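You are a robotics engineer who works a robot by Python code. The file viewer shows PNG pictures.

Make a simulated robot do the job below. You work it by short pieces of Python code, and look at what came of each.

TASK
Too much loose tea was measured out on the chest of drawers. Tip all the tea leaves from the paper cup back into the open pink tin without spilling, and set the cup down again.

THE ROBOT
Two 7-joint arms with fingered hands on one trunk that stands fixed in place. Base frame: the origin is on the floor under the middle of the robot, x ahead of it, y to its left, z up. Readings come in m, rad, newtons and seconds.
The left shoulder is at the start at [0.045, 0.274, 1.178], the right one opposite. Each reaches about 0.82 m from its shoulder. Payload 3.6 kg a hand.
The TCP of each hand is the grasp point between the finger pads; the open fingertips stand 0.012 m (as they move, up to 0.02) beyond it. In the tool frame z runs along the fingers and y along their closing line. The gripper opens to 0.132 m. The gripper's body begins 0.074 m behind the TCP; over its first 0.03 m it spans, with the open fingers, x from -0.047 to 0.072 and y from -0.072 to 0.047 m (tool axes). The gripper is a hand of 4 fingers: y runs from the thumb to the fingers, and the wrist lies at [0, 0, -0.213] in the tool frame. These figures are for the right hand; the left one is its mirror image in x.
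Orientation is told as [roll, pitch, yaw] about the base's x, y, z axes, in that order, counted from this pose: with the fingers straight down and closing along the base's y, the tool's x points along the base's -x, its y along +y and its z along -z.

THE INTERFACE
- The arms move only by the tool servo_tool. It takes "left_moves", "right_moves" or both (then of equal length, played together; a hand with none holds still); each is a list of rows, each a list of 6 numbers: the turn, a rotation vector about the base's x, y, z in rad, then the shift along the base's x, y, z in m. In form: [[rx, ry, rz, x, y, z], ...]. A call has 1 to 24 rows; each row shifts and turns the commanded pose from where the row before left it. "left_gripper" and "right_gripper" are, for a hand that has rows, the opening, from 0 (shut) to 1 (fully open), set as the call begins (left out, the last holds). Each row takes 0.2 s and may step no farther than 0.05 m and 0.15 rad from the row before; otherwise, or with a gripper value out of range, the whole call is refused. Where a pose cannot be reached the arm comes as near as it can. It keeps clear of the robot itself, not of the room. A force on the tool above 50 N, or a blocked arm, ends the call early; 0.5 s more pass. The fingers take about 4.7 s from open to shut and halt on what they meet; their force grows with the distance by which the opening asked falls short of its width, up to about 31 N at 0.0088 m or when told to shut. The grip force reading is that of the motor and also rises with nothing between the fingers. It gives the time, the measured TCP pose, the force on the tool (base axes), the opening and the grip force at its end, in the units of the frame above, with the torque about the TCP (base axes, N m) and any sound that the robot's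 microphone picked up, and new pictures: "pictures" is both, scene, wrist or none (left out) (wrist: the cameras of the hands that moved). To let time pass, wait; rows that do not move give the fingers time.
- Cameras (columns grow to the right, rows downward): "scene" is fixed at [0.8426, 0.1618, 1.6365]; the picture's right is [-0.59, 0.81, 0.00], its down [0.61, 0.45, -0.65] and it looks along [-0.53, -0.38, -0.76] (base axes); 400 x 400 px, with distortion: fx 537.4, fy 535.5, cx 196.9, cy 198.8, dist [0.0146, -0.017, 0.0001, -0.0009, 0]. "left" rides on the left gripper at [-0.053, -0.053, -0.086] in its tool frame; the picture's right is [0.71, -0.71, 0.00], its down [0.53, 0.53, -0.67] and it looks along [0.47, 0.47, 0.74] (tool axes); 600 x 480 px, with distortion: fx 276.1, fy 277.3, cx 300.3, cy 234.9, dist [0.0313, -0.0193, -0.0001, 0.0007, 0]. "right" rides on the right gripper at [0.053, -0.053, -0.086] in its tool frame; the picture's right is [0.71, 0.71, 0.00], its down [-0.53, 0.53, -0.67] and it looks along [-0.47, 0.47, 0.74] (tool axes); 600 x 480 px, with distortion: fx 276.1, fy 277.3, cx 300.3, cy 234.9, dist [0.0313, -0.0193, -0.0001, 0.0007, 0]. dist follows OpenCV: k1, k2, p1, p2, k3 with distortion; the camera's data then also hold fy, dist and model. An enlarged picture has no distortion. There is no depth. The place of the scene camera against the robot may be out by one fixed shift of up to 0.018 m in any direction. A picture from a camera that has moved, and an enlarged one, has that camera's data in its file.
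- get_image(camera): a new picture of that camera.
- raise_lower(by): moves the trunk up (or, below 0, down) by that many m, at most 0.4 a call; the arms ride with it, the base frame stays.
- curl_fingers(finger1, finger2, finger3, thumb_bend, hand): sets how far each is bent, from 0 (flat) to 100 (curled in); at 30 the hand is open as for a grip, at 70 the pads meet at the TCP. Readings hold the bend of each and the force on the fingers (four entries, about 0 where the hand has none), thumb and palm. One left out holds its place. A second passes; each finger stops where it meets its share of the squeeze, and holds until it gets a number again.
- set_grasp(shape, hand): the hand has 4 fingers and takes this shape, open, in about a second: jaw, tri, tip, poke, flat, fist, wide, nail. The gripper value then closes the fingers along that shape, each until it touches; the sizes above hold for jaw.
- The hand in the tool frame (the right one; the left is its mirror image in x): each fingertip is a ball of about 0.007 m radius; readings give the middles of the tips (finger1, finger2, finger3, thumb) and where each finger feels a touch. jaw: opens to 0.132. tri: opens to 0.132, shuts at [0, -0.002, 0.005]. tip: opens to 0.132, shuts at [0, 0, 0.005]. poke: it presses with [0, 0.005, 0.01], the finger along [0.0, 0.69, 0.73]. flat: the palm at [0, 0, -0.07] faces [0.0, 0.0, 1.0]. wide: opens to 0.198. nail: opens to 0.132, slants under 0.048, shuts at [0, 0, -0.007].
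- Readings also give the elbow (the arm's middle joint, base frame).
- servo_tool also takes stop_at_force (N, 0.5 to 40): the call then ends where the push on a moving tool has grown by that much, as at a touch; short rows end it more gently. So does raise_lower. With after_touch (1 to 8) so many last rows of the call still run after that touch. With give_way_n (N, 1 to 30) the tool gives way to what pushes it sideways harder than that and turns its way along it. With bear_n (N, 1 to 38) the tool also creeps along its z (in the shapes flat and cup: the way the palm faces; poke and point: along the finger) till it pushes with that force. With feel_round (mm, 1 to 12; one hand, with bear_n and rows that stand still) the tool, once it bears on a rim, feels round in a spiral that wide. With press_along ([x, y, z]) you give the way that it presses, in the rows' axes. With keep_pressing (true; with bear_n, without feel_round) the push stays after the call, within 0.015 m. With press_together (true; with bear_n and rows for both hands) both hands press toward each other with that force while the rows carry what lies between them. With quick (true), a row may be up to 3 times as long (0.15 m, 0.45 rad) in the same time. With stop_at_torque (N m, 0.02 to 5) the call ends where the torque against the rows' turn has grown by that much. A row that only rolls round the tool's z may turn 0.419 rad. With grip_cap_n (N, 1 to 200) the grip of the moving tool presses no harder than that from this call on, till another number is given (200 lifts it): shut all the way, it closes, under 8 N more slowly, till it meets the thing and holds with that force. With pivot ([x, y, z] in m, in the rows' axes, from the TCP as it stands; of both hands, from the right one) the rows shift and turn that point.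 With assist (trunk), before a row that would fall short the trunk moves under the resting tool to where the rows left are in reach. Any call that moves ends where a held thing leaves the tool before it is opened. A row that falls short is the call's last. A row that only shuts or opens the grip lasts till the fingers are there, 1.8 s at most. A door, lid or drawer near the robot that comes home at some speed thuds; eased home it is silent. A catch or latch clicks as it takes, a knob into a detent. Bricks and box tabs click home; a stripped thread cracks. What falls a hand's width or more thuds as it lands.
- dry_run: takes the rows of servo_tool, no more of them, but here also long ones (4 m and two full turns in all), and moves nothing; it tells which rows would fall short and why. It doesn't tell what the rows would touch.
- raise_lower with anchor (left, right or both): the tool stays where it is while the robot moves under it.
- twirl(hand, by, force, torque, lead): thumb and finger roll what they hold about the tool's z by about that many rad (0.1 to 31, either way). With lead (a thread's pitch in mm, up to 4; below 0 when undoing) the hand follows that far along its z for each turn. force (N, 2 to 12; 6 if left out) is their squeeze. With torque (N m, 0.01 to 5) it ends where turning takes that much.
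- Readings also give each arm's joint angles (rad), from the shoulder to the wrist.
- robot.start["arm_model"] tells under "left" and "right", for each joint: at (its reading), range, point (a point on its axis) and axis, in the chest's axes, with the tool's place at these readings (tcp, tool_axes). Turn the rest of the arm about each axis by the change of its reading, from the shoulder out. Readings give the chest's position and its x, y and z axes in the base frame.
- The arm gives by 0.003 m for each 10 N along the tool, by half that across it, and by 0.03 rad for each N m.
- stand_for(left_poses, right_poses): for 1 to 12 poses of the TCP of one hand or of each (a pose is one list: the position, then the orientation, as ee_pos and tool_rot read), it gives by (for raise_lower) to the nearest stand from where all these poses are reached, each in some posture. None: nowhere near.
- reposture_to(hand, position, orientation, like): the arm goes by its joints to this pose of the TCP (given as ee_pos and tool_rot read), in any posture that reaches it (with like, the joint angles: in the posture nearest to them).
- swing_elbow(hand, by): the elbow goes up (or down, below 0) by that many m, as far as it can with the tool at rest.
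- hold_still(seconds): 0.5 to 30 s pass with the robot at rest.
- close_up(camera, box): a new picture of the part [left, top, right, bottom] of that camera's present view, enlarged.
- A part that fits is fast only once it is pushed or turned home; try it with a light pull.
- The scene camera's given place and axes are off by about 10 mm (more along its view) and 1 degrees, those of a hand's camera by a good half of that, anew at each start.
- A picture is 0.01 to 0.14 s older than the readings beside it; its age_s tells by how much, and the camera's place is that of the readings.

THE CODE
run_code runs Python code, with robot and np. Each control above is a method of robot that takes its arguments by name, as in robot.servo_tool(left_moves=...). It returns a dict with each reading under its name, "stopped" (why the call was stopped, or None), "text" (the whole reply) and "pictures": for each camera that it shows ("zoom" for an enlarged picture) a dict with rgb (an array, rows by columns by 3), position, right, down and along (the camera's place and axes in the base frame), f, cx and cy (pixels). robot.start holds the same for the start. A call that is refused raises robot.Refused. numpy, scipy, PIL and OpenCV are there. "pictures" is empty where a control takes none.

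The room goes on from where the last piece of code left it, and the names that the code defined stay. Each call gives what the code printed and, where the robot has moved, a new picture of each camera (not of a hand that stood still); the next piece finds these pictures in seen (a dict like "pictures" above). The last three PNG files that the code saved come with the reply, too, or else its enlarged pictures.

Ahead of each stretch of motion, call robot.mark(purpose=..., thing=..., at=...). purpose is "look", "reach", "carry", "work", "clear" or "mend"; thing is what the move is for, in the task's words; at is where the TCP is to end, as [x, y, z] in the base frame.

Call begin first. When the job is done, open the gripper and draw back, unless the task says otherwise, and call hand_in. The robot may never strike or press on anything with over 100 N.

Request:
begin()

```text
The code runs in /workdir/runs/start0.
t: 0.0
left_ee_pos: [0.4503, 0.0789, 1.2302]
left_tool_rot: [0.0, -0.001, 0.0]
left_force: [0.2, -0.2, 0.9]
left_torque: [0.0, -0.03, 0.02]
left_gripper_width: 0.1321
left_gripper_force: 0.0
left_shape: jaw
left_bend: [30.0, 30.0, 30.0, 30.0]
left_finger forces: [0.0, 0.0, 0.0, 0.1, 0.0, 0.0]
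left_fingertips: [[-0.0732, -0.0007, 0.0051], [0.0004, 0.0733, 0.0051], [0.0731, 0.0007, 0.0047], [-0.0009, -0.073, 0.005]]
left_joint angles: [1.998, 0.634, -1.108, 1.236, -1.194, 1.965, -0.412]
left_elbow: [0.3191, 0.3068, 1.3252]
right_ee_pos: [0.5083, -0.3177, 1.2773]
right_tool_rot: [0.0, -0.001, -0.002]
right_force: [-0.2, -0.3, -0.2]
right_torque: [0.0, -0.01, -0.02]
right_gripper_width: 0.1316
right_gripper_force: 0.0
right_shape: jaw
right_bend: [30.0, 30.0, 30.0, 30.0]
right_finger forces: [0.1, 0.0, 0.0, 0.1, 0.0, 0.0]
right_fingertips: [[0.0724, -0.0007, 0.0053], [0.0001, 0.0714, 0.0056], [-0.0723, 0.0005, 0.0052], [-0.0004, -0.073, 0.0053]]
right_joint angles: [2.126, 1.004, -1.522, 0.946, -1.138, 2.011, 2.018]
right_elbow: [0.2654, -0.4052, 1.3541]
trunk travel left (down, up): [-0.428, 0.248]
chest position: [0.0063, 0.0, 1.1492]
chest axes: [[0.9996, -0.0004, -0.0287], [0.0004, 1.0, 0.0], [0.0287, 0.0, 0.9996]]
at 0 s; pictures: scene, right, left
```

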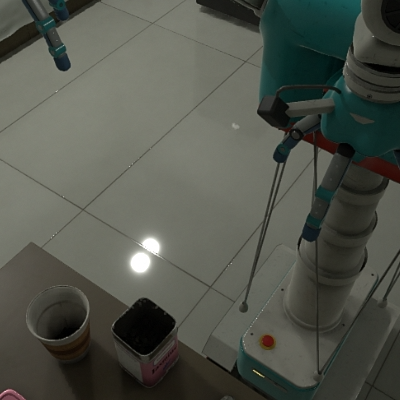

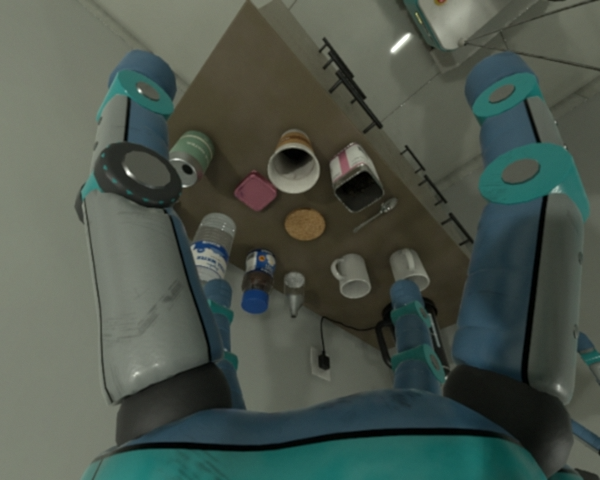

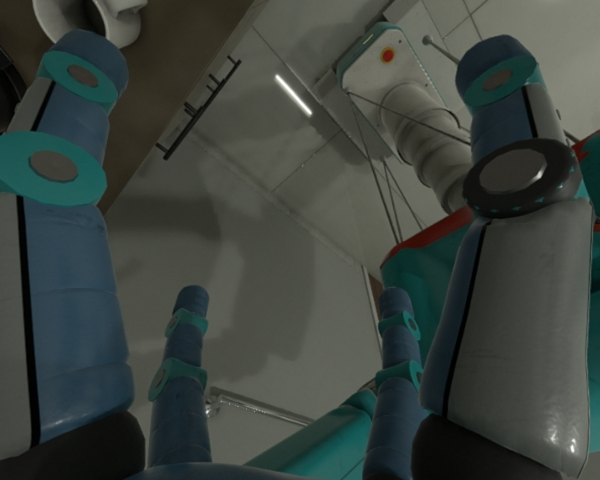

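```python
import numpy as np, cv2
from PIL import Image
s=robot.start
print(s.keys())
for k,p in s['pictures'].items():
    print(k,{a:b for a,b in p.items() if a!='rgb'})
print(s['arm_model'])
z1=robot.close_up(camera='scene',box=[0,260,200,400])
z2=robot.close_up(camera='right',box=[240,110,410,250])
z3=robot.close_up(camera='right',box=[150,70,480,370])
for i,z in enumerate([z1,z2,z3]):
    p=z['pictures']['zoom']; print({a:b for a,b in p.items() if a!='rgb'},p['rgb'].shape)
    Image.fromarray(p['rgb']).save(f'z{i}.png')
```

```text
dict_keys(['stopped', 'text', 't', 'left_ee_pos', 'left_tool_rot', 'left_force', 'left_torque', 'left_gripper_width', 'left_gripper_force', 'left_shape', 'left_bend', 'left_finger forces', 'left_fingertips', 'left_joint angles', 'left_elbow', 'right_ee_pos', 'right_tool_rot', 'right_force', 'right_torque', 'right_gripper_width', 'right_gripper_force', 'right_shape', 'right_bend', 'right_finger forces', 'right_fingertips', 'right_joint angles', 'right_elbow', 'trunk travel left (down, up)', 'chest position', 'chest axes', 'pictures', 'arm_model'])
scene {'position': array([0.8426, 0.1618, 1.6365]), 'right': array([-0.5912,  0.8065,  0.    ]), 'down': array([ 0.6122,  0.4487, -0.6511]), 'along': array([-0.5251, -0.3849, -0.759 ]), 'f': 537.4, 'cx': 196.9, 'cy': 198.8, 'fy': 535.5, 'dist': array([ 0.0146, -0.017 ,  0.0001, -0.0009,  0.    ]), 'model': 'radial', 'age_s': 0.059}
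right {'position': array([ 0.4571, -0.3707,  1.3619]), 'right': array([-7.072e-01,  7.071e-01,  1.000e-04]), 'down': array([0.5256, 0.5256, 0.669 ]), 'along': array([ 0.473 ,  0.473 , -0.7433]), 'f': 276.1, 'cx': 300.3, 'cy': 234.9, 'fy': 277.3, 'dist': array([ 0.0313, -0.0193, -0.0001,  0.0007,  0.    ]), 'model': 'radial', 'age_s': 0.028}
left {'position': array([0.5045, 0.0267, 1.3165]), 'right': array([-7.079e-01, -7.063e-01,  5.000e-04]), 'down': array([-0.5257,  0.5275,  0.6673]), 'along': array([-0.4716,  0.4722, -0.7448]), 'f': 276.1, 'cx': 300.3, 'cy': 234.9, 'fy': 277.3, 'dist': array([ 0.0313, -0.0193, -0.0001,  0.0007,  0.    ]), 'model': 'radial', 'age_s': 0.022}
{'left': {'at': [1.99788, 0.63355, -1.10741, 1.23657, -1.1945, 1.96542, -0.41103], 'range': [[-1.15192, 2.96706], [-0.40143, 2.56563], [-2.56563, 2.56563], [0.03491, 2.51327], [-2.86234, 2.86234], [-2.00713, 2.00713], [-3.00197, 3.00197]], 'point': [[0.0188, 0.2146, 0.0015], [0.0371, 0.2742, 0.0287], [0.1175, 0.2927, 0.0728], [0.3076, 0.3076, 0.1832], [0.3636, 0.2444, 0.2302], [0.4338, 0.0788, 0.3076], [0.4354, 0.0787, 0.2526]], 'axis': [[0.0003, -0.9553, -0.2955], [-0.415, -0.269, 0.8691], [-0.8596, -0.1971, -0.4715], [0.5045, -0.1808, -0.8443], [-0.3587, 0.8456, -0.3954], [0.9158, 0.4008, 0.0263], [-0.0289, 0.0005, 0.9996]], 'slides': [False, False, False, False, False, False, False], 'tcp': [0.44, 0.0787, 0.0948], 'tool_axes': [[-0.9996, -0.0013, -0.0289], [-0.0013, 1.0, -0.0006], [0.0289, -0.0005, -0.9996]]}, 'right': {'at': [2.12529, 1.00339, -1.52175, 0.94667, -1.1383, 2.01097, 2.01795], 'range': [[-1.15192, 2.96706], [-0.40143, 2.56563], [-2.56563, 2.56563], [0.03491, 2.51327], [-2.86234, 2.86234], [-2.00713, 2.00713], [-3.00197, 3.00197]], 'point': [[0.0188, -0.2146, 0.0015], [0.0359, -0.2735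, 0.0308], [0.0965, -0.3202, 0.0847], [0.2533, -0.4047, 0.2144], [0.3337, -0.3949, 0.2671], [0.491, -0.3184, 0.3552], [0.4926, -0.3184, 0.3003]], 'axis': [[-0.0003, -0.9553, 0.2955], [0.5273, -0.2513, -0.8117], [0.6479, -0.4992, 0.5754], [-0.5536, 0.2103, 0.8058], [0.8032, 0.3905, 0.4499], [-0.4318, 0.9019, -0.012], [0.0291, 0.0006, -0.9996]], 'slides': [False, False, False, False, False, False, False], 'tcp': [0.4972, -0.3183, 0.1424], 'tool_axes': [[-0.9996, 0.0005, -0.0291], [0.0005, 1.0, 0.0006], [0.0291, 0.0006, -0.9996]]}}
{'position': array([0.8426, 0.1618, 1.6365]), 'right': array([-0.5912,  0.8065,  0.    ]), 'down': array([ 0.6122,  0.4487, -0.6511]), 'along': array([-0.5251, -0.3849, -0.759 ]), 'f': 1077.6, 'cx': 393.6, 'cy': -9.9, 'age_s': 0.059} (400, 400, 3)
{'position': array([ 0.4571, -0.3707,  1.3619]), 'right': array([-7.072e-01,  7.071e-01,  1.000e-04]), 'down': array([0.5256, 0.5256, 0.669 ]), 'along': array([ 0.473 ,  0.473 , -0.7433]), 'f': 952.9, 'cx': 215.5, 'cy': 426.7, 'age_s': 0.028} (479, 600, 3)
{'position': array([ 0.4571, -0.3707,  1.3619]), 'right': array([-7.072e-01,  7.071e-01,  1.000e-04]), 'down': array([0.5256, 0.5256, 0.669 ]), 'along': array([ 0.473 ,  0.473 , -0.7433]), 'f': 445.9, 'cx': 277.0, 'cy': 262.8, 'age_s': 0.028} (479, 600, 3)
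at 0 s; pictures: z0.png, z1.png, z2.png
```

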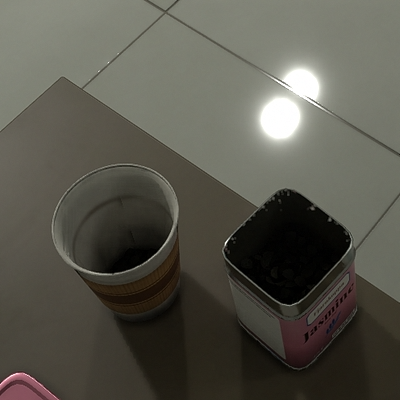

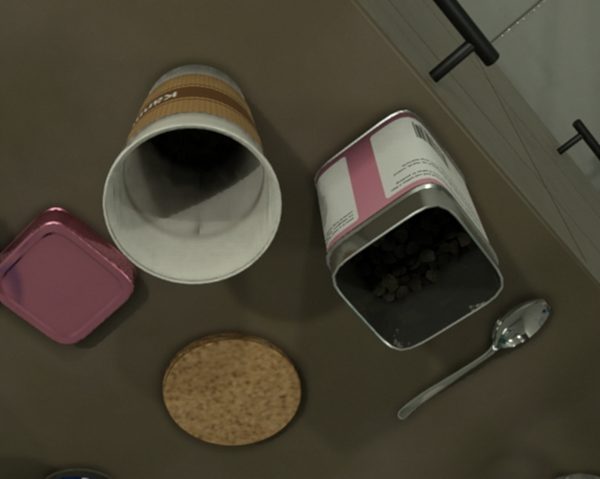

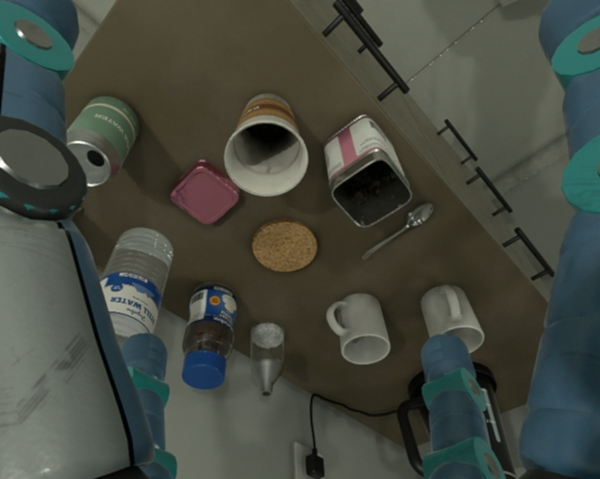

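```python
def zoom(cam,box,name=None,gamma=1.0,scale=1):
    p=robot.close_up(camera=cam,box=box)['pictures']['zoom']
    if name:
        im=(255*(p['rgb']/255.)**gamma).astype(np.uint8)
        im=Image.fromarray(im)
        if scale!=1: im=im.resize((im.width*scale,im.height*scale),Image.BICUBIC)
        im.save(name)
    return p
A=zoom('scene',[15,275,115,375],'a.png',0.6,2)
B=zoom('scene',[95,290,195,390],'b.png',0.6,2)
C=zoom('right',[258,120,393,220],'c.png',0.6,2)
for p in (A,B,C): print({a:b for a,b in p.items() if a!='rgb'},p['rgb'].shape)
```

```text
{'position': array([0.8426, 0.1618, 1.6365]), 'right': array([-0.5912,  0.8065,  0.    ]), 'down': array([ 0.6122,  0.4487, -0.6511]), 'along': array([-0.5251, -0.3849, -0.759 ]), 'f': 2145.4, 'cx': 725.1, 'cy': -304.7, 'age_s': 0.059} (400, 400, 3)
{'position': array([0.8426, 0.1618, 1.6365]), 'right': array([-0.5912,  0.8065,  0.    ]), 'down': array([ 0.6122,  0.4487, -0.6511]), 'along': array([-0.5251, -0.3849, -0.759 ]), 'f': 2145.4, 'cx': 406.7, 'cy': -364.9, 'age_s': 0.059} (400, 400, 3)
{'position': array([ 0.4571, -0.3707,  1.3619]), 'right': array([-7.072e-01,  7.071e-01,  1.000e-04]), 'down': array([0.5256, 0.5256, 0.669 ]), 'along': array([ 0.473 ,  0.473 , -0.7433]), 'f': 1231.2, 'cx': 188.3, 'cy': 526.1, 'age_s': 0.028} (479, 600, 3)
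at 0 s; pictures: a.png, b.png, c.png
```

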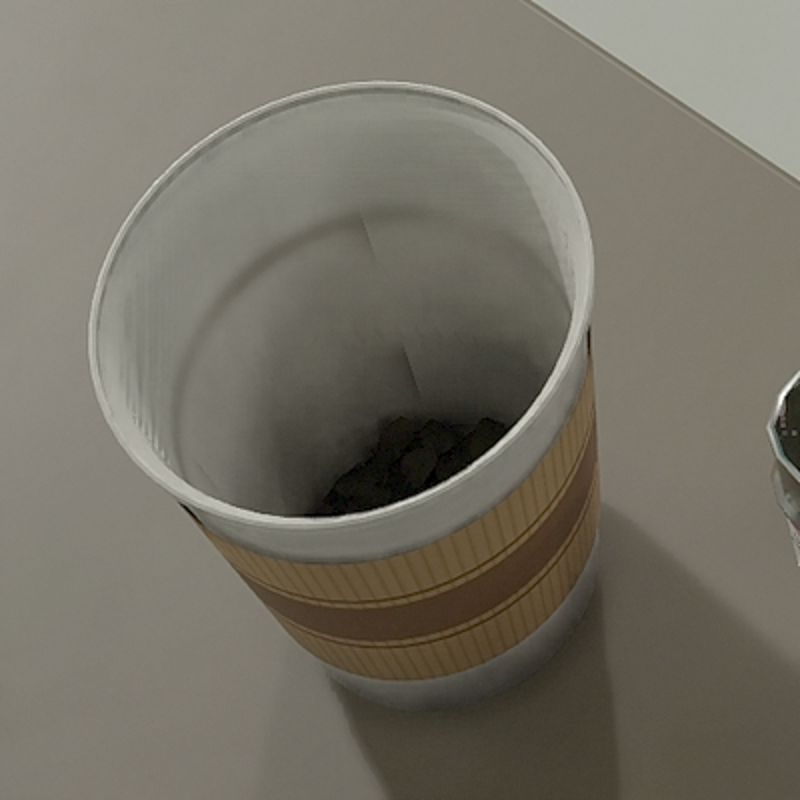

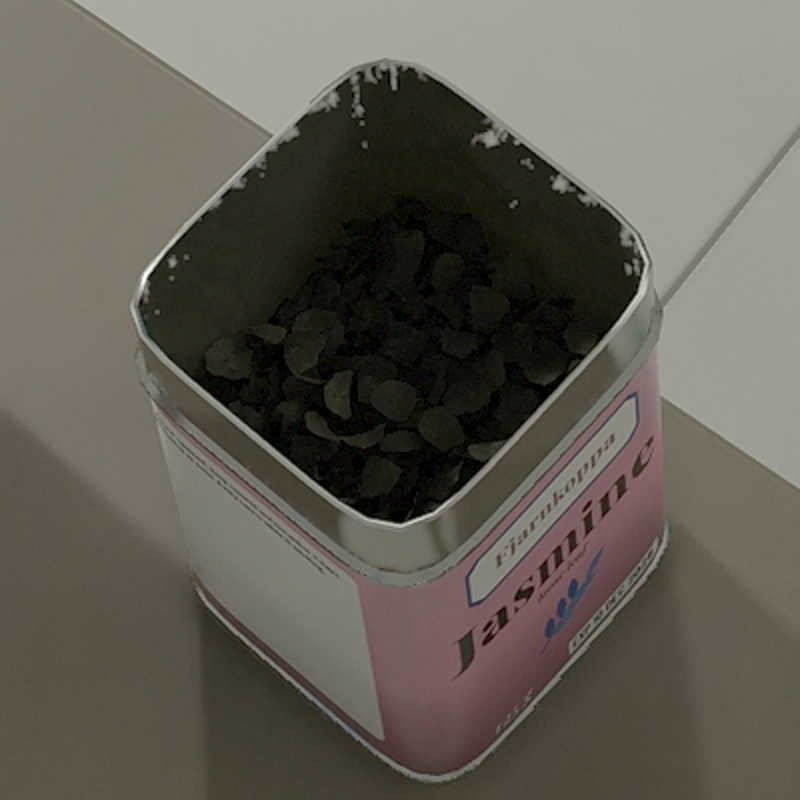

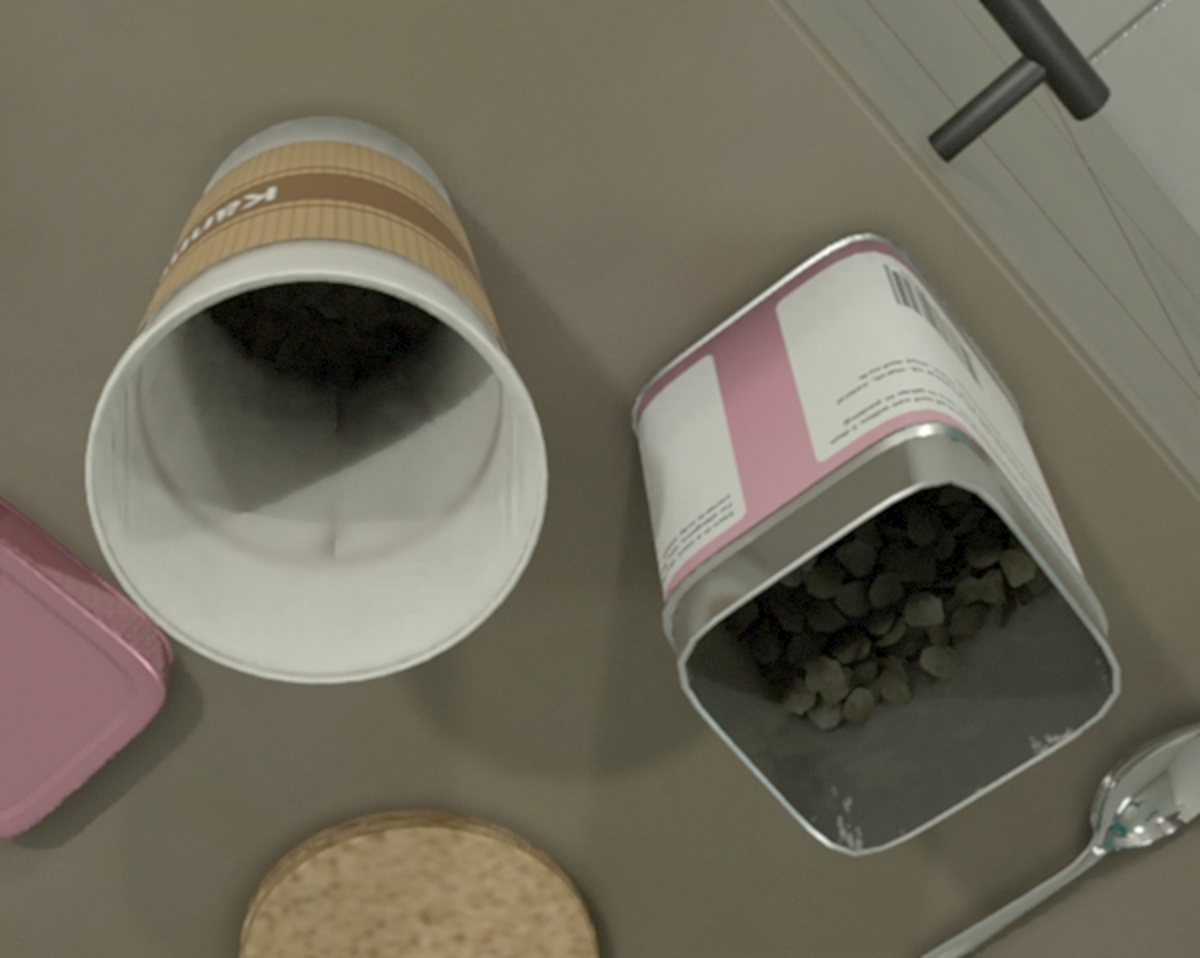

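```python
def ray(p,u,v):
    if 'dist' in p:
        K=np.array([[p['f'],0,p['cx']],[0,p['fy'],p['cy']],[0,0,1]])
        x,y=cv2.undistortPoints(np.array([[[u,v]]],float),K,np.array(p['dist']))[0,0]
    else: x,y=(u-p['cx'])/p['f'],(v-p['cy'])/p['f']
    d=p['along']+x*p['right']+y*p['down']; return d/np.linalg.norm(d)
def onz(p,u,v,z):
    d=ray(p,u,v); return p['position']+d*(z-p['position'][2])/d[2]
def proj(p,X):
    X=np.atleast_2d(X)-p['position']; zc=X@p['along']; x=X@p['right']/zc; y=X@p['down']/zc
    if 'dist' in p:
        k1,k2,p1,p2,_=p['dist']; r2=x*x+y*y; g=1+k1*r2+k2*r2*r2
        x,y=x*g+2*p1*x*y+p2*(r2+2*x*x), y*g+p1*(r2+2*y*y)+2*p2*x*y
    return np.c_[p['cx']+p['f']*x,p['cy']+p.get('fy',p['f'])*y]
def tri(obs):
    M=np.zeros((3,3));b=np.zeros(3)
    for p,u,v in obs:
        d=ray(p,u,v);Q=np.eye(3)-np.outer(d,d);M+=Q;b+=Q@p['position']
    X=np.linalg.solve(M,b)
    return X,[np.linalg.norm(np.cross(X-p['position'],ray(p,u,v))) for p,u,v in obs]
def circ(P):
    P=np.array(P)[:,:2];a=np.linalg.lstsq(np.c_[2*P,np.ones(len(P))],(P**2).sum(1),rcond=None)[0]
    r=np.sqrt(a[2]+a[0]**2+a[1]**2);return a[:2],r,np.std(np.linalg.norm(P-a[:2],axis=1))
np.set_printoptions(precision=4,suppress=True)
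h=lambda L:(np.array(L,float)+.5)/2-.5
rimA=h([(375,81),(250,112),(150,185),(89,330),(115,440),(200,510),(310,530),(430,507),(540,425),(594,270),(565,170),(480,102)])
rimC=h([(320,273),(200,298),(120,365),(86,470),(115,580),(200,655),(320,684),(440,655),(520,575),(548,470),(510,365),(430,297)])
tinB=h([(385,60),(650,262),(392,526),(133,310)])
tinC=h([(945,482),(1118,680),(853,854),(680,665)])
for z in np.arange(0.84,1.02,0.02):
    print(round(z,2),circ([onz(A,*q,z) for q in rimA]),circ([onz(C,*q,z) for q in rimC]))
for a,b in zip(tinB,tinC): print(tri([(B,*a),(C,*b)]))
S0=s['pictures']['scene'];R0=s['pictures']['right'];L0=s['pictures']['left']
print('corner',tri([(S0,31,241),(R0,249,0)]))
```

```text
0.84 (array([ 0.6267, -0.2806]), np.float64(0.052001402439447605), np.float64(0.0005393172481491365)) (array([ 0.6728, -0.1752]), np.float64(0.054520072112954475), np.float64(0.00033215864037369893))
0.86 (array([ 0.6321, -0.2695]), np.float64(0.05069565473223641), np.float64(0.0005257750699156549)) (array([ 0.6646, -0.1827]), np.float64(0.052430780213626786), np.float64(0.0003194298172132045))
0.88 (array([ 0.6375, -0.2584]), np.float64(0.049389907025032605), np.float64(0.0005122328916821543)) (array([ 0.6563, -0.1902]), np.float64(0.05034148831429912), np.float64(0.00030670099405268525))
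0.9 (array([ 0.643 , -0.2473]), np.float64(0.04808415931782366), np.float64(0.0004986907134486585)) (array([ 0.648 , -0.1977]), np.float64(0.04825219641497676), np.float64(0.00029397217089215355))
0.92 (array([ 0.6484, -0.2362]), np.float64(0.04677841161061878), np.float64(0.00048514853521515315)) (array([ 0.6398, -0.2052]), np.float64(0.04616290451564337), np.float64(0.0002812433477316488))
0.94 (array([ 0.6538, -0.2251]), np.float64(0.045472663903416415), np.float64(0.0004716063569816356)) (array([ 0.6315, -0.2126]), np.float64(0.04407361261631753), np.float64(0.0002685145245711142))
0.96 (array([ 0.6592, -0.214 ]), np.float64(0.044166916196204685), np.float64(0.0004580641787481606)) (array([ 0.6232, -0.2201]), np.float64(0.041984320716989716), np.float64(0.0002557857014106157))
0.98 (array([ 0.6646, -0.2029]), np.float64(0.042861168489007194), np.float64(0.0004445220005146621)) (array([ 0.615 , -0.2276]), np.float64(0.039895028817665865), np.float64(0.00024305687825009302))
1.0 (array([ 0.6701, -0.1917]), np.float64(0.041555420781799635), np.float64(0.00043097982228115957)) (array([ 0.6067, -0.2351]), np.float64(0.03780573691833169), np.float64(0.0002303280550895786))
1.02 (array([ 0.6755, -0.1806]), np.float64(0.04024967307459139), np.float64(0.0004174376440476468)) (array([ 0.5984, -0.2426]), np.float64(0.035716445018997504), np.float64(0.00021759923192906592))
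(array([ 0.5537, -0.1362,  0.9416]), [np.float64(0.010485373746268895), np.float64(0.010485373746268921)])
(array([ 0.556 , -0.0732,  0.9386]), [np.float64(0.01027959925204931), np.float64(0.010279599252049297)])
(array([ 0.6218, -0.0768,  0.9398]), [np.float64(0.011099613377243921), np.float64(0.011099613377243907)])
(array([ 0.6177, -0.1394,  0.9391]), [np.float64(0.011492689142438114), np.float64(0.011492689142438213)])
corner (array([ 0.5373, -0.4202,  0.8322]), [np.float64(0.01691148476611808), np.float64(0.016911484766118333)])
at 0 s; pictures: none, as the robot has not moved
```

```python
D=zoom('scene',[230,60,400,250],'a.png',0.6,2)
E=zoom('scene',[0,0,100,100],'b.png',0.6,2)
# top-down rectified view from right camera at table height guess
def topview(p,z,x0=0.4,x1=1.05,y0=-0.55,y1=0.45,res=0.001):
    xs=np.arange(x1,x0,-res);ys=np.arange(y1,y0,-res)
    X,Y=np.meshgrid(xs,ys,indexing='ij')
    uv=proj(p,np.c_[X.ravel(),Y.ravel(),np.full(X.size,z)]).astype(np.float32)
    im=cv2.remap(p['rgb'],uv[:,0].reshape(X.shape),uv[:,1].reshape(X.shape),cv2.INTER_CUBIC)
    im=(255*(im/255.)**0.7).astype(np.uint8)
    for x in np.arange(np.ceil(x0*10)/10,x1,0.1):
        r=int((x1-x)/res);cv2.line(im,(0,r),(im.shape[1],r),(255,255,0),1);cv2.putText(im,f'{x:.1f}',(2,r-2),0,0.4,(255,255,0))
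    for y in np.arange(np.ceil(y0*10)/10,y1,0.1):
        c=int((y1-y)/res);cv2.line(im,(c,0),(c,im.shape[0]),(255,255,0),1);cv2.putText(im,f'{y:.1f}',(c+2,12),0,0.4,(255,255,0))
    return im
Image.fromarray(topview(R0,0.82)).save('c.png')
```

```text
at 0 s; pictures: a.png, b.png, c.png
```

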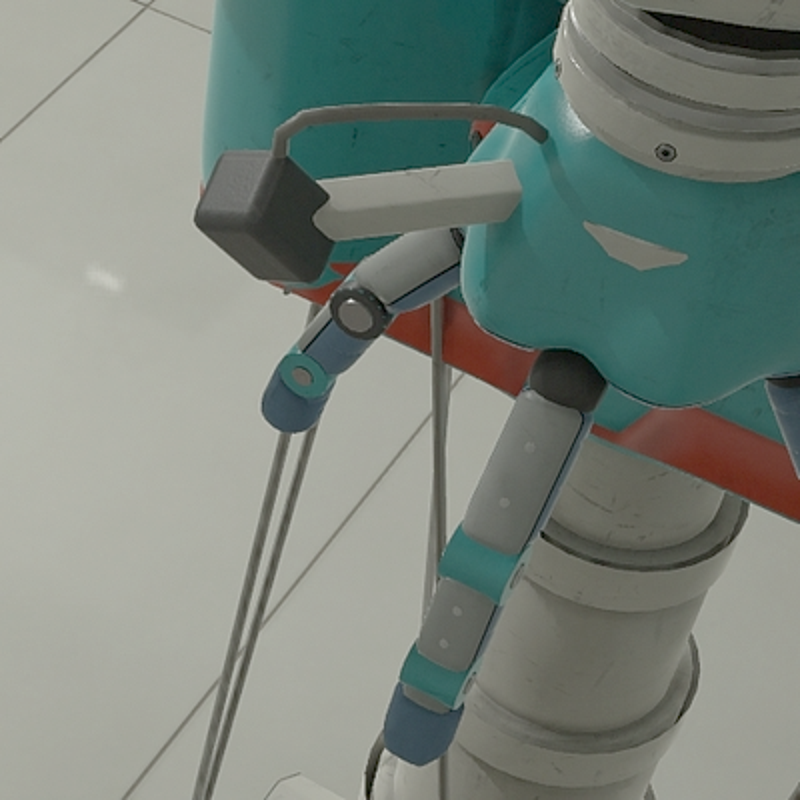

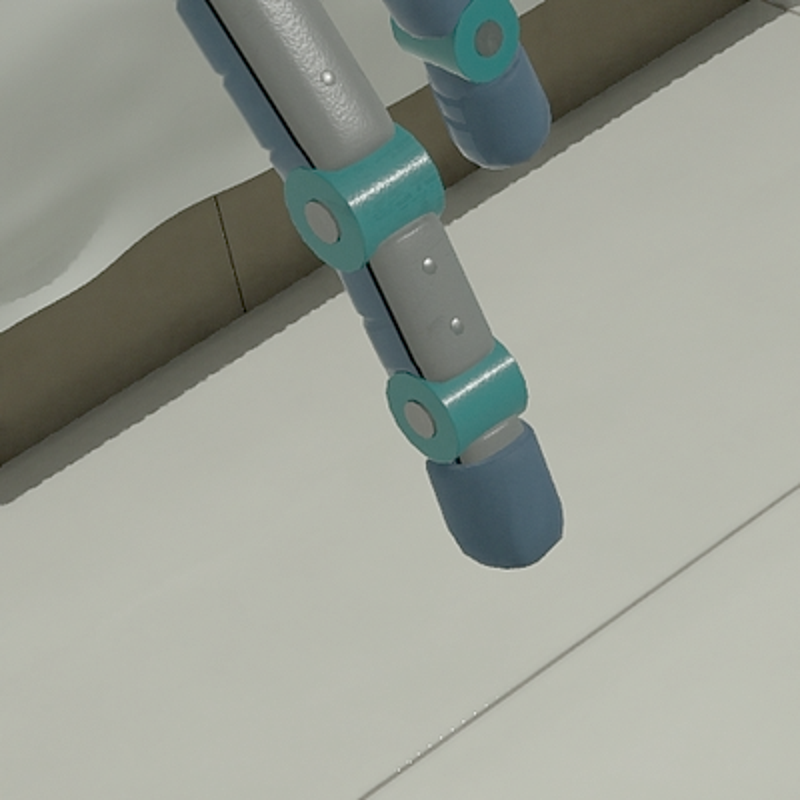

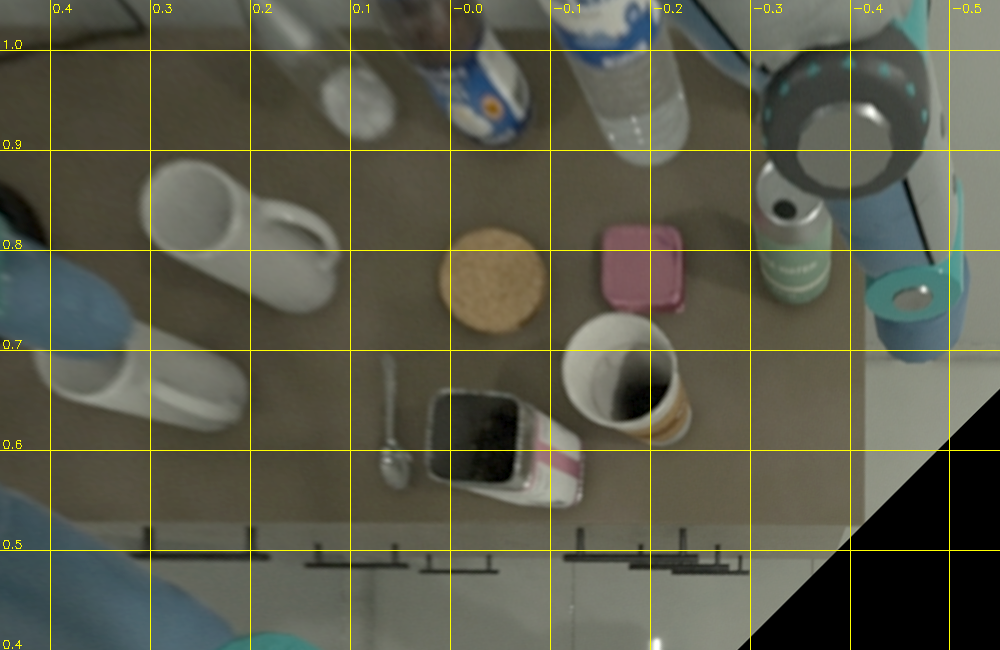

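```python
from scipy.spatial.transform import Rotation as Ro, Slerp
from scipy.optimize import least_squares
Rbase=np.diag([-1.,1,-1])
def rpy2R(r): return Ro.from_euler('xyz',r).as_matrix()@Rbase
def R2rpy(R): return Ro.from_matrix(R@Rbase.T).as_euler('xyz')
def tips(r,hd): return np.array(r[hd+'_ee_pos'])+np.array(r[hd+'_fingertips'])@rpy2R(r[hd+'_tool_rot']).T
print(proj(D,tips(s,'left'))*2+.5); print(proj(E,tips(s,'right'))*2+.5)
print(proj(R0,tips(s,'right')));print(proj(L0,tips(s,'left')))
am=s['arm_model']['right']
rng=np.array(am['range'])
def fk(q,cp=np.array(s['chest position']),ca=np.array(s['chest axes']),full=False):
    R=np.eye(3);t=np.zeros(3);P=[]
    for i in range(7):
        p=np.array(am['point'][i]);Ri=Ro.from_rotvec(np.array(am['axis'][i])*(q[i]-am['at'][i])).as_matrix()
        P.append(cp+ca.T@(R@p+t))
        t=R@(p-Ri@p)+t;R=R@Ri
    pos=cp+ca.T@(R@np.array(am['tcp'])+t);Rt=ca.T@R@np.array(am['tool_axes']).T
    return (pos,Rt,np.array(P)) if full else (pos,Rt)
print(fk(s['right_joint angles'],full=True))
```

```text
[[476.6742 738.5214]
 [912.0337 684.5016]
 [743.6905 376.7732]
 [355.0757 421.4074]]
[[636.6564 146.9607]
 [643.3591 532.3164]
 [-90.6076 599.3496]
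 [-32.2484 201.5359]]
[[478.8384  84.2564]
 [395.915  294.2585]
 [208.842  295.8702]
 [127.6552  85.1669]]
[[133.39    87.665 ]
 [209.7279 296.5621]
 [396.0294 296.9921]
 [476.3065  86.8893]]
(array([ 0.5072, -0.3188,  1.2777]), array([[-1.    ,  0.0018,  0.0011],
       [ 0.0018,  1.    ,  0.0013],
       [-0.0011,  0.0013, -1.    ]]), array([[ 0.025 , -0.2146,  1.1502],
       [ 0.043 , -0.2735,  1.179 ],
       [ 0.105 , -0.3203,  1.2311],
       [ 0.2653, -0.4049,  1.3564],
       [ 0.3472, -0.3953,  1.4068],
       [ 0.507 , -0.319 ,  1.4906],
       [ 0.507 , -0.319 ,  1.4356]]))
at 0 s; pictures: none, as the robot has not moved
```

```python
boxes=[[444,40,544,120],[380,270,430,310],[193,270,243,310],[93,40,193,120]]
TZ=[zoom('right',b) for b in boxes]
im=np.vstack([np.hstack([TZ[3]['rgb'],TZ[0]['rgb']]),np.hstack([TZ[2]['rgb'],TZ[1]['rgb']])])
im=(255*(im/255.)**0.6).astype(np.uint8);print(im.shape)
Image.fromarray(im).save('a.png')
for i in range(4): print(TZ[i]['f'],proj(TZ[i],tips(s,'right')[i]))
```

```text
(958, 1200, 3)
1668.4 [[207.8685 266.1607]]
3325.1 [[192.8304 290.5421]]
3331.3 [[189.6645 309.2404]]
1672.6 [[208.4799 270.4586]]
at 0 s; pictures: a.png
```

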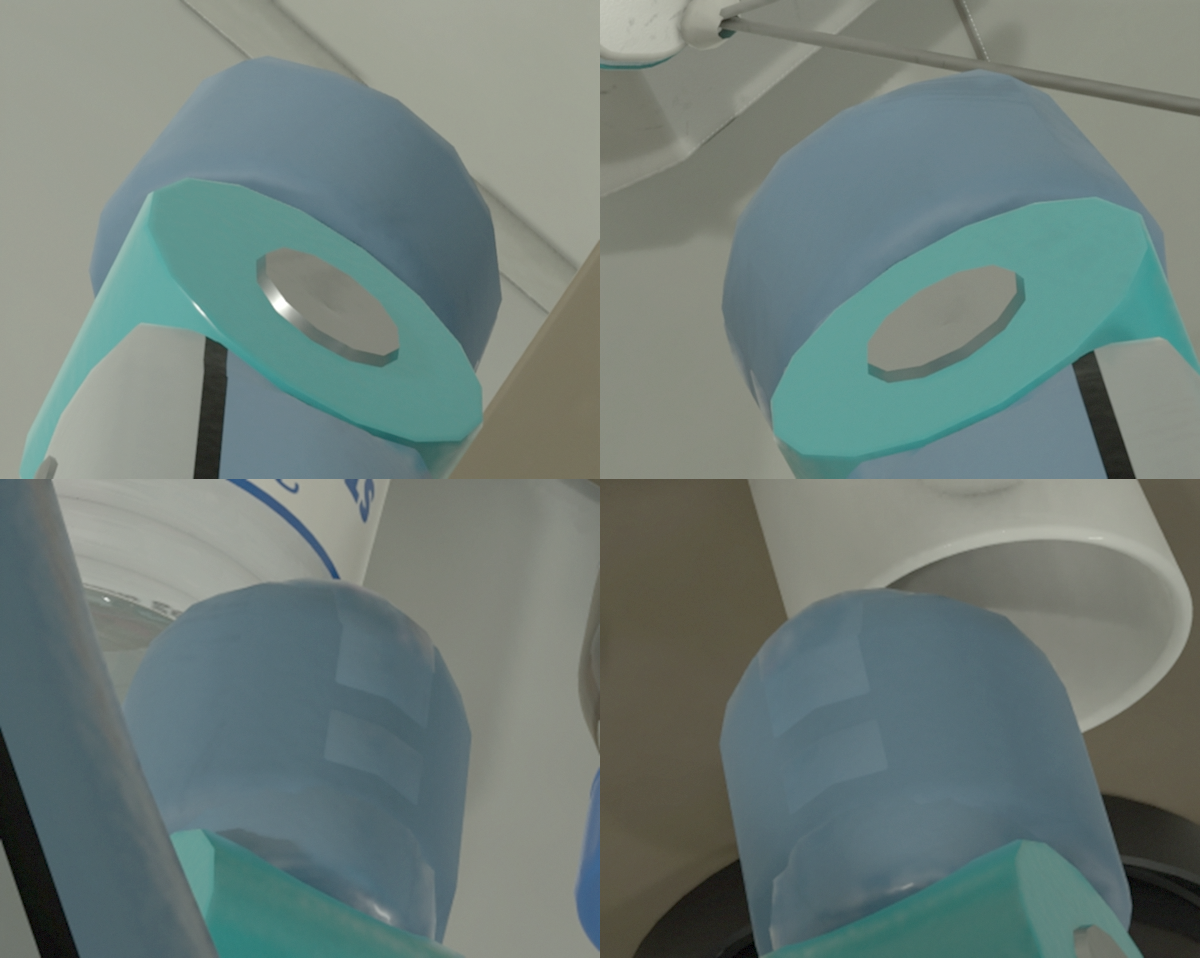

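```python
def corr(p,c):
    M=np.c_[p['right'],p['down'],p['along']]
    M2=M@Ro.from_rotvec(c[3:6]).as_matrix()
    q=dict(p);q['position']=p['position']+M@c[:3];q['right'],q['down'],q['along']=M2.T
    return q
nom=np.array([[0.073,0,0.005],[0,0.073,0.005],[-0.073,0,0.005],[0,-0.073,0.005]])
TR=np.array(s['right_ee_pos'])+nom@rpy2R(s['right_tool_rot']).T
TL=np.array(s['left_ee_pos'])+(nom*[-1,1,1])@rpy2R(s['left_tool_rot']).T
known=[('r',TZ[0],(325,250),TR[0]),('r',TZ[1],(295,283),TR[1]),('r',TZ[2],(297,273),TR[2]),('r',TZ[3],(300,235),TR[3]),
       ('s',D,h((422,728)),TL[0]),('s',D,h((292,403)),TL[3]),('s',E,h((502,508)),TR[1]),('s',E,h((503,120)),TR[0])]
rims=[('s',A,rimA),('r',C,rimC)]
bases=[('s',A,h([(332,680),(370,705),(420,711),(480,698),(540,660),(585,605)])),('r',C,h([(212,178),(250,138),(290,120),(325,116),(375,127),(420,158),(445,195)]))]
tinpts=[('s',B,h([(320,98),(240,178),(160,260),(170,365),(250,437),(340,512),(460,490),(540,408),(625,315),(610,205),(530,138),(460,80),(385,60),(650,262),(392,526),(133,310)])),
        ('r',C,h([(720,615),(800,560),(890,500),(1000,513),(1050,580),(1095,635),(1070,737),(990,785),(910,835),(800,820),(750,765),(705,712),(945,482),(1118,680),(853,854),(680,665)]))]
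tinbase=[('s',B,h([(215,630),(290,697),(370,762),(490,750),(570,668),(650,585)])),('r',C,h([(670,363),(750,303),(830,246)]))]
def sdbox(P,c,yaw,hw,rc):
    d=(P[:,:2]-c)@np.array([[np.cos(yaw),-np.sin(yaw)],[np.sin(yaw),np.cos(yaw)]])
    q=np.abs(d)-(hw-rc);return np.linalg.norm(np.maximum(q,0),axis=1)+np.minimum(q.max(1),0)-rc
pairs=[[('s',S0,(31,241)),('r',R0,(249,0))]]
def resid(v):
    cc={'r':v[:6],'s':v[6:12]};cx,cy,cz,cr,cb,tz,tx,ty,th,tyaw,thw,trc=v[12:24]
    out=[v[:3]/0.004,v[3:6]/0.008,v[6:9]/0.014,v[9:12]/0.014]
    for k,p,uv,X in known:
        q=corr(p,cc[k]);out.append(np.cross(X-q['position'],ray(q,*uv))/(0.0007 if k=='r' else 0.0012))
    for L,z,r,sg in((rims,cz,cr,0.0005),(bases,tz,cb,0.001)):
        for k,p,U in L:
            q=corr(p,cc[k]);P=np.array([onz(q,*u,z) for u in U]);out.append((np.hypot(P[:,0]-cx,P[:,1]-cy)-r)/sg)
    for L,z,ex,sg in((tinpts,th,0,0.0006),(tinbase,tz,0.001,0.0012)):
        for k,p,U in L:
            q=corr(p,cc[k]);P=np.array([onz(q,*u,z) for u in U]);out.append((sdbox(P,np.array([tx,ty]),tyaw,thw,trc)-ex)/sg)
    for pr in pairs:
        ob=[(corr(p,cc[k]),*uv) for k,p,uv in pr];X,_=tri(ob)
        for q,u,w in ob: out.append(np.cross(X-q['position'],ray(q,u,w))/0.002)
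    return np.concatenate(out)
v0=np.r_[np.zeros(12),0.635,-0.21,0.93,0.045,0.03,0.82,0.58,-0.1,0.93,0,0.036,0.012]
def fit(v0):
    so=least_squares(resid,v0,x_scale=0.01);sd=np.sqrt(np.diag(np.linalg.inv(so.jac.T@so.jac)))
    print('rms',np.sqrt(np.mean(so.fun**2)));print('right',so.x[:6],'scene',so.x[6:12])
    for n,a,b in zip('cx cy cz cr cb tz tx ty th tyaw thw trc'.split(),so.x[12:],sd[12:]):print(n,round(a,4),'+-',round(b,4))
    return so.x
V=fit(v0)
```

```text
rms 0.7144380976087406
right [-0.0052  0.0008 -0.001  -0.006   0.0047 -0.0017] scene [0.0047 0.0032 0.0082 0.0014 0.0201 0.0071]
cx 0.6382 +- 0.0012
cy -0.2106 +- 0.0011
cz 0.9362 +- 0.0025
cr 0.0449 +- 0.0002
cb 0.0301 +- 0.0005
tz 0.8283 +- 0.004
tx 0.5836 +- 0.0012
ty -0.0968 +- 0.001
th 0.9377 +- 0.0026
tyaw -0.0818 +- 0.0079
thw 0.036 +- 0.0002
trc 0.0133 +- 0.0007
at 0 s; pictures: none, as the robot has not moved
```

```python
Rr=rpy2R(s['right_tool_rot']);pr=np.array(s['right_ee_pos'])
q=corr(R0,V[:6]);o=Rr.T@(q['position']-pr);print('cam in tool',o)
for uv,yy in (((520,171),-0.009),((500,93),-0.0078),((505,400),0.0)):
    d=Rr.T@ray(q,*uv);print(o+d*(yy-o[1])/d[1])
# draw rings of the hand body on scene zoom
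qs=corr(D,V[6:12]);Rl=rpy2R(s['left_tool_rot']);pl=np.array(s['left_ee_pos'])
im=np.array(Image.fromarray((255*(D['rgb']/255.)**.6).astype(np.uint8)).resize((800,800),Image.BICUBIC))
a=np.linspace(0,2*np.pi,60)
for z,r,col in((-0.07,0.03,(255,0,0)),(-0.074,0.044,(255,255,0)),(-0.114,0.044,(0,255,0))):
    P=pl+np.c_[r*np.cos(a),r*np.sin(a),0*a+z]@Rl.T
    cv2.polylines(im,[(proj(qs,P)*2).astype(np.int32)],True,col,1)
cv2.circle(im,tuple((proj(qs,L0['position'])[0]*2).astype(int)),4,(255,0,255),-1)
Image.fromarray(im).save('a.png')
```

```text
cam in tool [ 0.0474 -0.0568 -0.0859]
[ 0.0581 -0.009  -0.0392]
[ 0.0678 -0.0078 -0.0122]
[ 0.0361  0.     -0.071 ]
at 0 s; pictures: a.png
```

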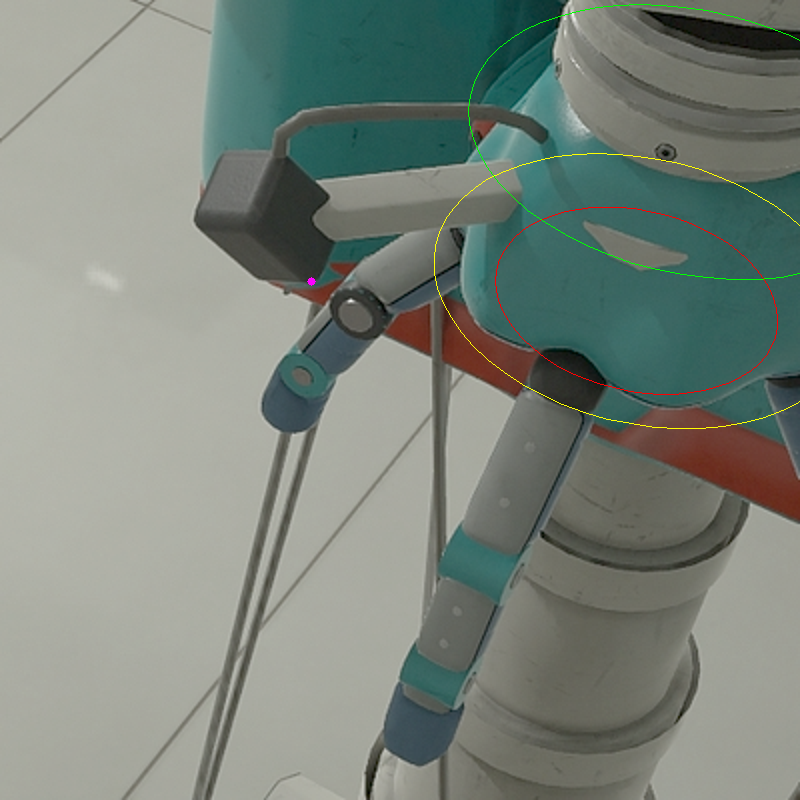

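```python
cup=np.array([V[12],V[13],V[14]]);CR=V[15];TZ0=V[17];tin=np.array([V[18],V[19],V[20]]);tyaw=V[21];THW=V[22];TRC=V[23];CH=cup[2]-TZ0
def seg(a,b,r,n=6): return [np.r_[a+(b-a)*t,r] for t in np.linspace(0,1,n)]
def finger(dirn,rt):
    P=np.array([[0.034,-0.076],[0.058,-0.039],[0.068,-0.012],[0.073,0.005]]);Q=P-P[0];L=np.linalg.norm(Q[3])
    da=np.arcsin((rt-0.034)/L)-np.arcsin(0.039/L);c,sn=np.cos(da),np.sin(da)
    Q=np.c_[Q[:,0]*c+Q[:,1]*sn,-Q[:,0]*sn+Q[:,1]*c]+P[0]
    X=[np.r_[np.array(dirn)*a,b] for a,b in Q]
    return seg(X[0],X[1],0.0095)+seg(X[1],X[2],0.0085)+seg(X[2],X[3],0.007,3)
def handpts(r13=0.096,r24=0.048):
    Pn=finger((1,0),r13)+finger((-1,0),r13)+finger((0,1),r24)+finger((0,-1),r24)
    for z,r in((-0.08,0.033),(-0.095,0.034),(-0.11,0.034),(-0.13,0.035),(-0.16,0.04),(-0.2,0.045)):
        Pn+=[np.r_[r*np.cos(t),r*np.sin(t),z,0.01] for t in np.linspace(0,2*np.pi,24,endpoint=False)]
    Pn.append(np.r_[0.058,-0.058,-0.095,0.02])
    return np.array(Pn)
def tindist(P):
    d=sdbox(P,tin[:2],tyaw,THW,TRC);dz=P[:,2]-tin[2]
    return np.where((d<0)&(dz<0),np.maximum(d,dz),np.hypot(np.maximum(d,0),np.maximum(dz,0)))
Rz=lambda a:Ro.from_euler('z',a).as_matrix()
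def grasp_in_cup(phi,d,up=1,zo=0.008):
    z=np.array([np.cos(phi),0,-np.sin(phi)]);x=up*np.array([np.sin(phi),0,np.cos(phi)])
    return np.array([0,0,-d])-zo*z,np.c_[x,np.cross(z,x),z]
def pourpose(g,pa,az,th,lip):
    # pa: bearing of lip in cup frame, az: world bearing of pour
    Rc=Ro.from_rotvec(th*np.array([-np.sin(az),np.cos(az),0])).as_matrix()@Rz(az-pa)
    c=lip-Rc@(CR*np.array([np.cos(pa),np.sin(pa),0]))
    return c+Rc@g[0],Rc@g[1],c,Rc
rad=np.radians
for r13 in(0.096,0.073):
  H=handpts(r13)
  for beta in(0,10,20,30):
    g=grasp_in_cup(rad(40),0.030);az=-np.pi/2+tyaw;pa=-np.pi/2+rad(beta);o=[]
    for th in(70,80,90,110,120,130,140,150):
        lip=tin+np.array([np.cos(az),np.sin(az),0])*-0.014+[0,0,0.016]
        p,R,c,Rc=pourpose(g,pa,az,rad(th),lip)
        o.append((tindist(p+H[:,:3]@R.T)-H[:,3]).min())
    print(r13,beta,np.round(np.array(o)*1000))
def ik(p,R,q0,w=0.01):
    def f(q):
        a,b=fk(q);return np.r_[(a-p)*10,Ro.from_matrix(b@R.T).as_rotvec()*2,w*(q-q0)]
    so=least_squares(f,np.clip(q0,rng[:,0]+1e-3,rng[:,1]-1e-3),bounds=(rng[:,0],rng[:,1]));return so.x,np.linalg.norm(so.fun[:6])
print(rng.T)
for up in(1,-1):
  g=grasp_in_cup(rad(40),0.030,up)
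  for a in(15,30):
    p=cup+Rz(rad(a))@g[0];R=Rz(rad(a))@g[1]
    q0=np.array([1.0,0.6,-0.8,1.2,-0.8,0.8,2.0 if up<0 else -1.1])
    q,e=ik(p,R,q0);print('up',up,'a',a,q.round(2),round(e,3),fk(q,full=True)[2][3])
  az=-up*np.pi/2+tyaw;pa=-up*(np.pi/2-rad(15))
  for th in(0,40,80,110,140):
    p,R,c,Rc=pourpose(g,pa,az,rad(th),tin+[0,0,0.02]);q,e=ik(p,R,q);print('   ',th,q.round(2),round(e,3),fk(q,full=True)[2][[3,5]].ravel())
```

```text
0.096 0 [-3.  1.  4.  6.  7.  6.  6.  5.]
0.096 10 [-1.  3.  7. 12. 13. 13. 10.  6.]
0.096 20 [ 1.  6. 11. 18. 16.  9.  6.  1.]
0.096 30 [ 4.  9. 14. 16. 10.  5.  2. -3.]
0.073 0 [-3.  1.  4.  6.  7.  6.  6.  1.]
0.073 10 [-1.  3.  7. 12. 13. 13.  6. -2.]
0.073 20 [ 1.  6. 11. 18. 20. 12.  3. -6.]
0.073 30 [ 4.  9. 14. 21. 15.  9.  0. -8.]
[[-1.1519 -0.4014 -2.5656  0.0349 -2.8623 -2.0071 -3.002 ]
 [ 2.9671  2.5656  2.5656  2.5133  2.8623  2.0071  3.002 ]]
up 1 a 15 [ 0.9   0.82 -0.87  1.66 -2.53  0.96 -0.79] 0.0 [ 0.2697 -0.4585  1.0382]
up 1 a 30 [ 0.94  0.91 -0.93  1.58 -2.17  0.72 -1.19] 0.0 [ 0.266  -0.4761  1.0605]
    0 [ 1.21  0.25 -1.09  1.46 -2.86  1.73 -0.02] 0.0 [ 0.3357 -0.2685  1.0475  0.4279  0.005   1.0697]
    40 [ 0.96  0.38 -0.78  1.76 -2.83  1.41  0.21] 0.0 [ 0.3061 -0.3329  0.9981  0.4204 -0.0874  1.1005]
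    80 [ 0.64  0.39 -0.49  1.89 -2.75  0.92  0.35] 0.0 [ 0.2388 -0.3652  0.9288  0.4129 -0.178   1.0645]
    110 [ 0.45  0.35 -0.38  1.85 -2.57  0.45  0.41] 0.0 [ 0.1873 -0.3673  0.8922  0.4096 -0.2186  1.0028]
    140 [ 0.38  0.36 -0.45  1.69 -2.44 -0.12  0.63] 0.0 [ 0.1655 -0.3719  0.8821  0.4092 -0.2229  0.929 ]
up -1 a 15 [ 0.89  0.82 -0.86  1.66 -2.53  0.96  2.34] 0.0 [ 0.2692 -0.4579  1.0362]
up -1 a 30 [ 0.93  0.91 -0.92  1.58 -2.17  0.73  1.95] 0.0 [ 0.2656 -0.4757  1.059 ]
    0 [ 0.91  0.69 -0.88  1.9  -2.73  1.31  2.59] 0.0 [ 0.2822 -0.4248  1.0187  0.4134 -0.1719  1.0697]
    40 [ 1.23  0.55 -1.13  1.75 -2.73  1.8   2.3 ] 0.0 [ 0.3373 -0.3559  1.0825  0.421  -0.0794  1.1005]
    80 [ 1.57  0.32 -1.59  1.44 -2.59  2.01  2.07] 0.0 [ 0.3579 -0.2552  1.1532  0.4284  0.0111  1.0645]
    110 [ 1.74  0.05 -2.    1.16 -2.41  2.01  1.85] 0.0 [ 0.3393 -0.1669  1.1685  0.4318  0.0516  1.0027]
    140 [ 1.68 -0.16 -2.32  0.92 -2.47  2.01  1.48] 0.0 [ 0.3145 -0.1218  1.1247  0.4321  0.056   0.9289]
at 0 s; pictures: none, as the robot has not moved
```

```python
PHI=rad(40);AP=rad(18)
g=grasp_in_cup(PHI,0.030,1)
Rg=Rz(AP)@g[1];pg=cup+Rz(AP)@g[0]
cmd=[np.array(s['right_ee_pos']),rpy2R(s['right_tool_rot'])]
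def rows_of(poses,start):
    p,R=start;out=[]
    for p2,R2 in poses:
        out.append([float(x) for x in np.r_[Ro.from_matrix(R2@R.T).as_rotvec(),p2-p]]);p,R=p2,R2
    return out
def ease(n,k=3):
    w=np.minimum(np.minimum(np.arange(1,n+1),np.arange(n,0,-1)),k).astype(float);return np.cumsum(w)/w.sum()
pre=pg-0.11*Rg[:,2]
ax=np.array([np.sin(AP),-np.cos(AP),0])
def bez(Ps,t):
    Ps=[np.array(p,float) for p in Ps]
    while len(Ps)>1: Ps=[a+(b-a)*t for a,b in zip(Ps[:-1],Ps[1:])]
    return Ps[0]
way=[]
for t in ease(27,2):
    R=Ro.from_rotvec(ax*(np.pi/2-PHI)*t).as_matrix()@Rz((np.pi+AP)*t)@Rbase
    way.append((bez([cmd[0],pre-0.07*Rg[:,2],pre],t),R))
print(pg,pre,np.abs(way[-1][1]-Rg).max())
rw=np.array(rows_of(way,cmd));print(np.linalg.norm(rw[:,:3],axis=1).max(),np.linalg.norm(rw[:,3:],axis=1).max())
az=-np.pi/2+tyaw;pa=-np.pi/2+rad(15)
test=way[2::3]+[(pg,Rg),(pg+[0,0,0.12],Rg)]+[pourpose(g,pa,az,rad(th),tin+[0,0.014,hh])[:2] for th,hh in((45,0.08),(70,0.03),(90,0.02),(110,0.016),(130,0.016),(150,0.02))]
print(robot.dry_run(right_moves=rows_of(test,cmd))['text'])
```

```text
[ 0.6324 -0.2125  0.9113] [ 0.5522 -0.2386  0.982 ] 1.1102230246251565e-16
0.1370798767487486 0.01922420832330371
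every row is in reach
right fingertips at the last pose, as now bent (base frame): [[0.622, -0.129, 0.952], [0.566, -0.047, 0.971], [0.536, -0.088, 1.059], [0.593, -0.171, 1.041]]
at 0 s; pictures: scene
```

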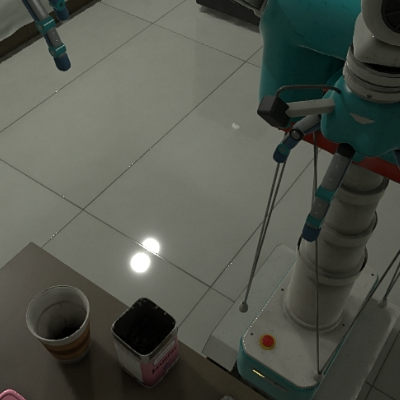

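```python
def show(r):
    print('stopped',r['stopped'],'t',r['t'])
    for k in r:
        if k.startswith('right_') or k in('chest position','sound'): print(' ',k,r[k])
def go(poses,**kw):
    global cmd,last
    r=robot.servo_tool(right_moves=rows_of(poses,cmd),**kw);last=r
    if r['stopped']: cmd=[np.array(r['right_ee_pos']),rpy2R(r['right_tool_rot'])]
    else: cmd=[poses[-1][0].copy(),poses[-1][1].copy()]
    print(r['text']);print('err',np.array(r['right_ee_pos'])-poses[-1][0],Ro.from_matrix(rpy2R(r['right_tool_rot'])@poses[-1][1].T).as_rotvec())
    return r
robot.mark(purpose='reach',thing='paper cup',at=[float(x) for x in pg])
r=robot.set_grasp(shape='tip',hand='right');print(r['right_fingertips'],r['right_bend'])
r1=go(way[:24],right_gripper=0.83,grip_cap_n=5)
```

```text
[[0.0952, 0.0005, -0.0074], [0.0001, 0.0714, 0.0056], [-0.0956, 0.0, -0.0069], [-0.0004, -0.073, 0.0053]] [8.0, 30.0, 8.0, 30.0]
t: 6.8
left_ee_pos: [0.4504, 0.0788, 1.2304]
left_tool_rot: [0.0, 0.001, 0.002]
left_force: [0.6, 0.0, 0.1]
left_torque: [0.0, -0.03, 0.02]
left_gripper_width: 0.1321
left_gripper_force: 0.1
left_shape: jaw
left_bend: [30.0, 30.0, 30.0, 30.0]
left_finger forces: [0.0, 0.0, 0.0, 0.1, 0.0, 0.0]
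left_fingertips: [[-0.0732, -0.0007, 0.0051], [0.0004, 0.0733, 0.0051], [0.0731, 0.0007, 0.0047], [-0.0009, -0.073, 0.005]]
left_joint angles: [1.998, 0.632, -1.108, 1.234, -1.196, 1.965, -0.414]
left_elbow: [0.3186, 0.3049, 1.3246]
right_ee_pos: [0.5431, -0.243, 0.9939]
right_tool_rot: [-0.314, 0.734, 3.005]
right_force: [0.3, -0.3, 0.4]
right_torque: [-0.04, -0.01, 0.02]
right_gripper_width: 0.1084
right_gripper_force: 0.1
right_shape: tip
right_bend: [6.0, 37.0, 6.0, 37.0]
right_finger forces: [0.1, 0.0, 0.0, 0.1, 0.0, 0.0]
right_fingertips: [[0.0952, 0.0005, -0.0074], [-0.0002, 0.063, 0.0054], [-0.0956, 0.0, -0.0069], [0.0003, -0.0621, 0.0058]]
right_joint angles: [1.527, 1.306, -1.574, 2.087, -2.243, 0.794, -0.075]
right_elbow: [0.2419, -0.5163, 1.2314]
right joints allow a turn about the tool's z of: [4.363, -3.84]
trunk travel left (down, up): [-0.428, 0.248]
chest position: [0.0061, -0.0001, 1.1493]
chest axes: [[0.9996, -0.0001, -0.0286], [0.0001, 1.0, 0.0001], [0.0286, -0.0001, 0.9996]]
err [ 0.0002 -0.0008  0.0013] [-0.0023  0.0014  0.0024]
at 7 s; pictures: scene, right
```

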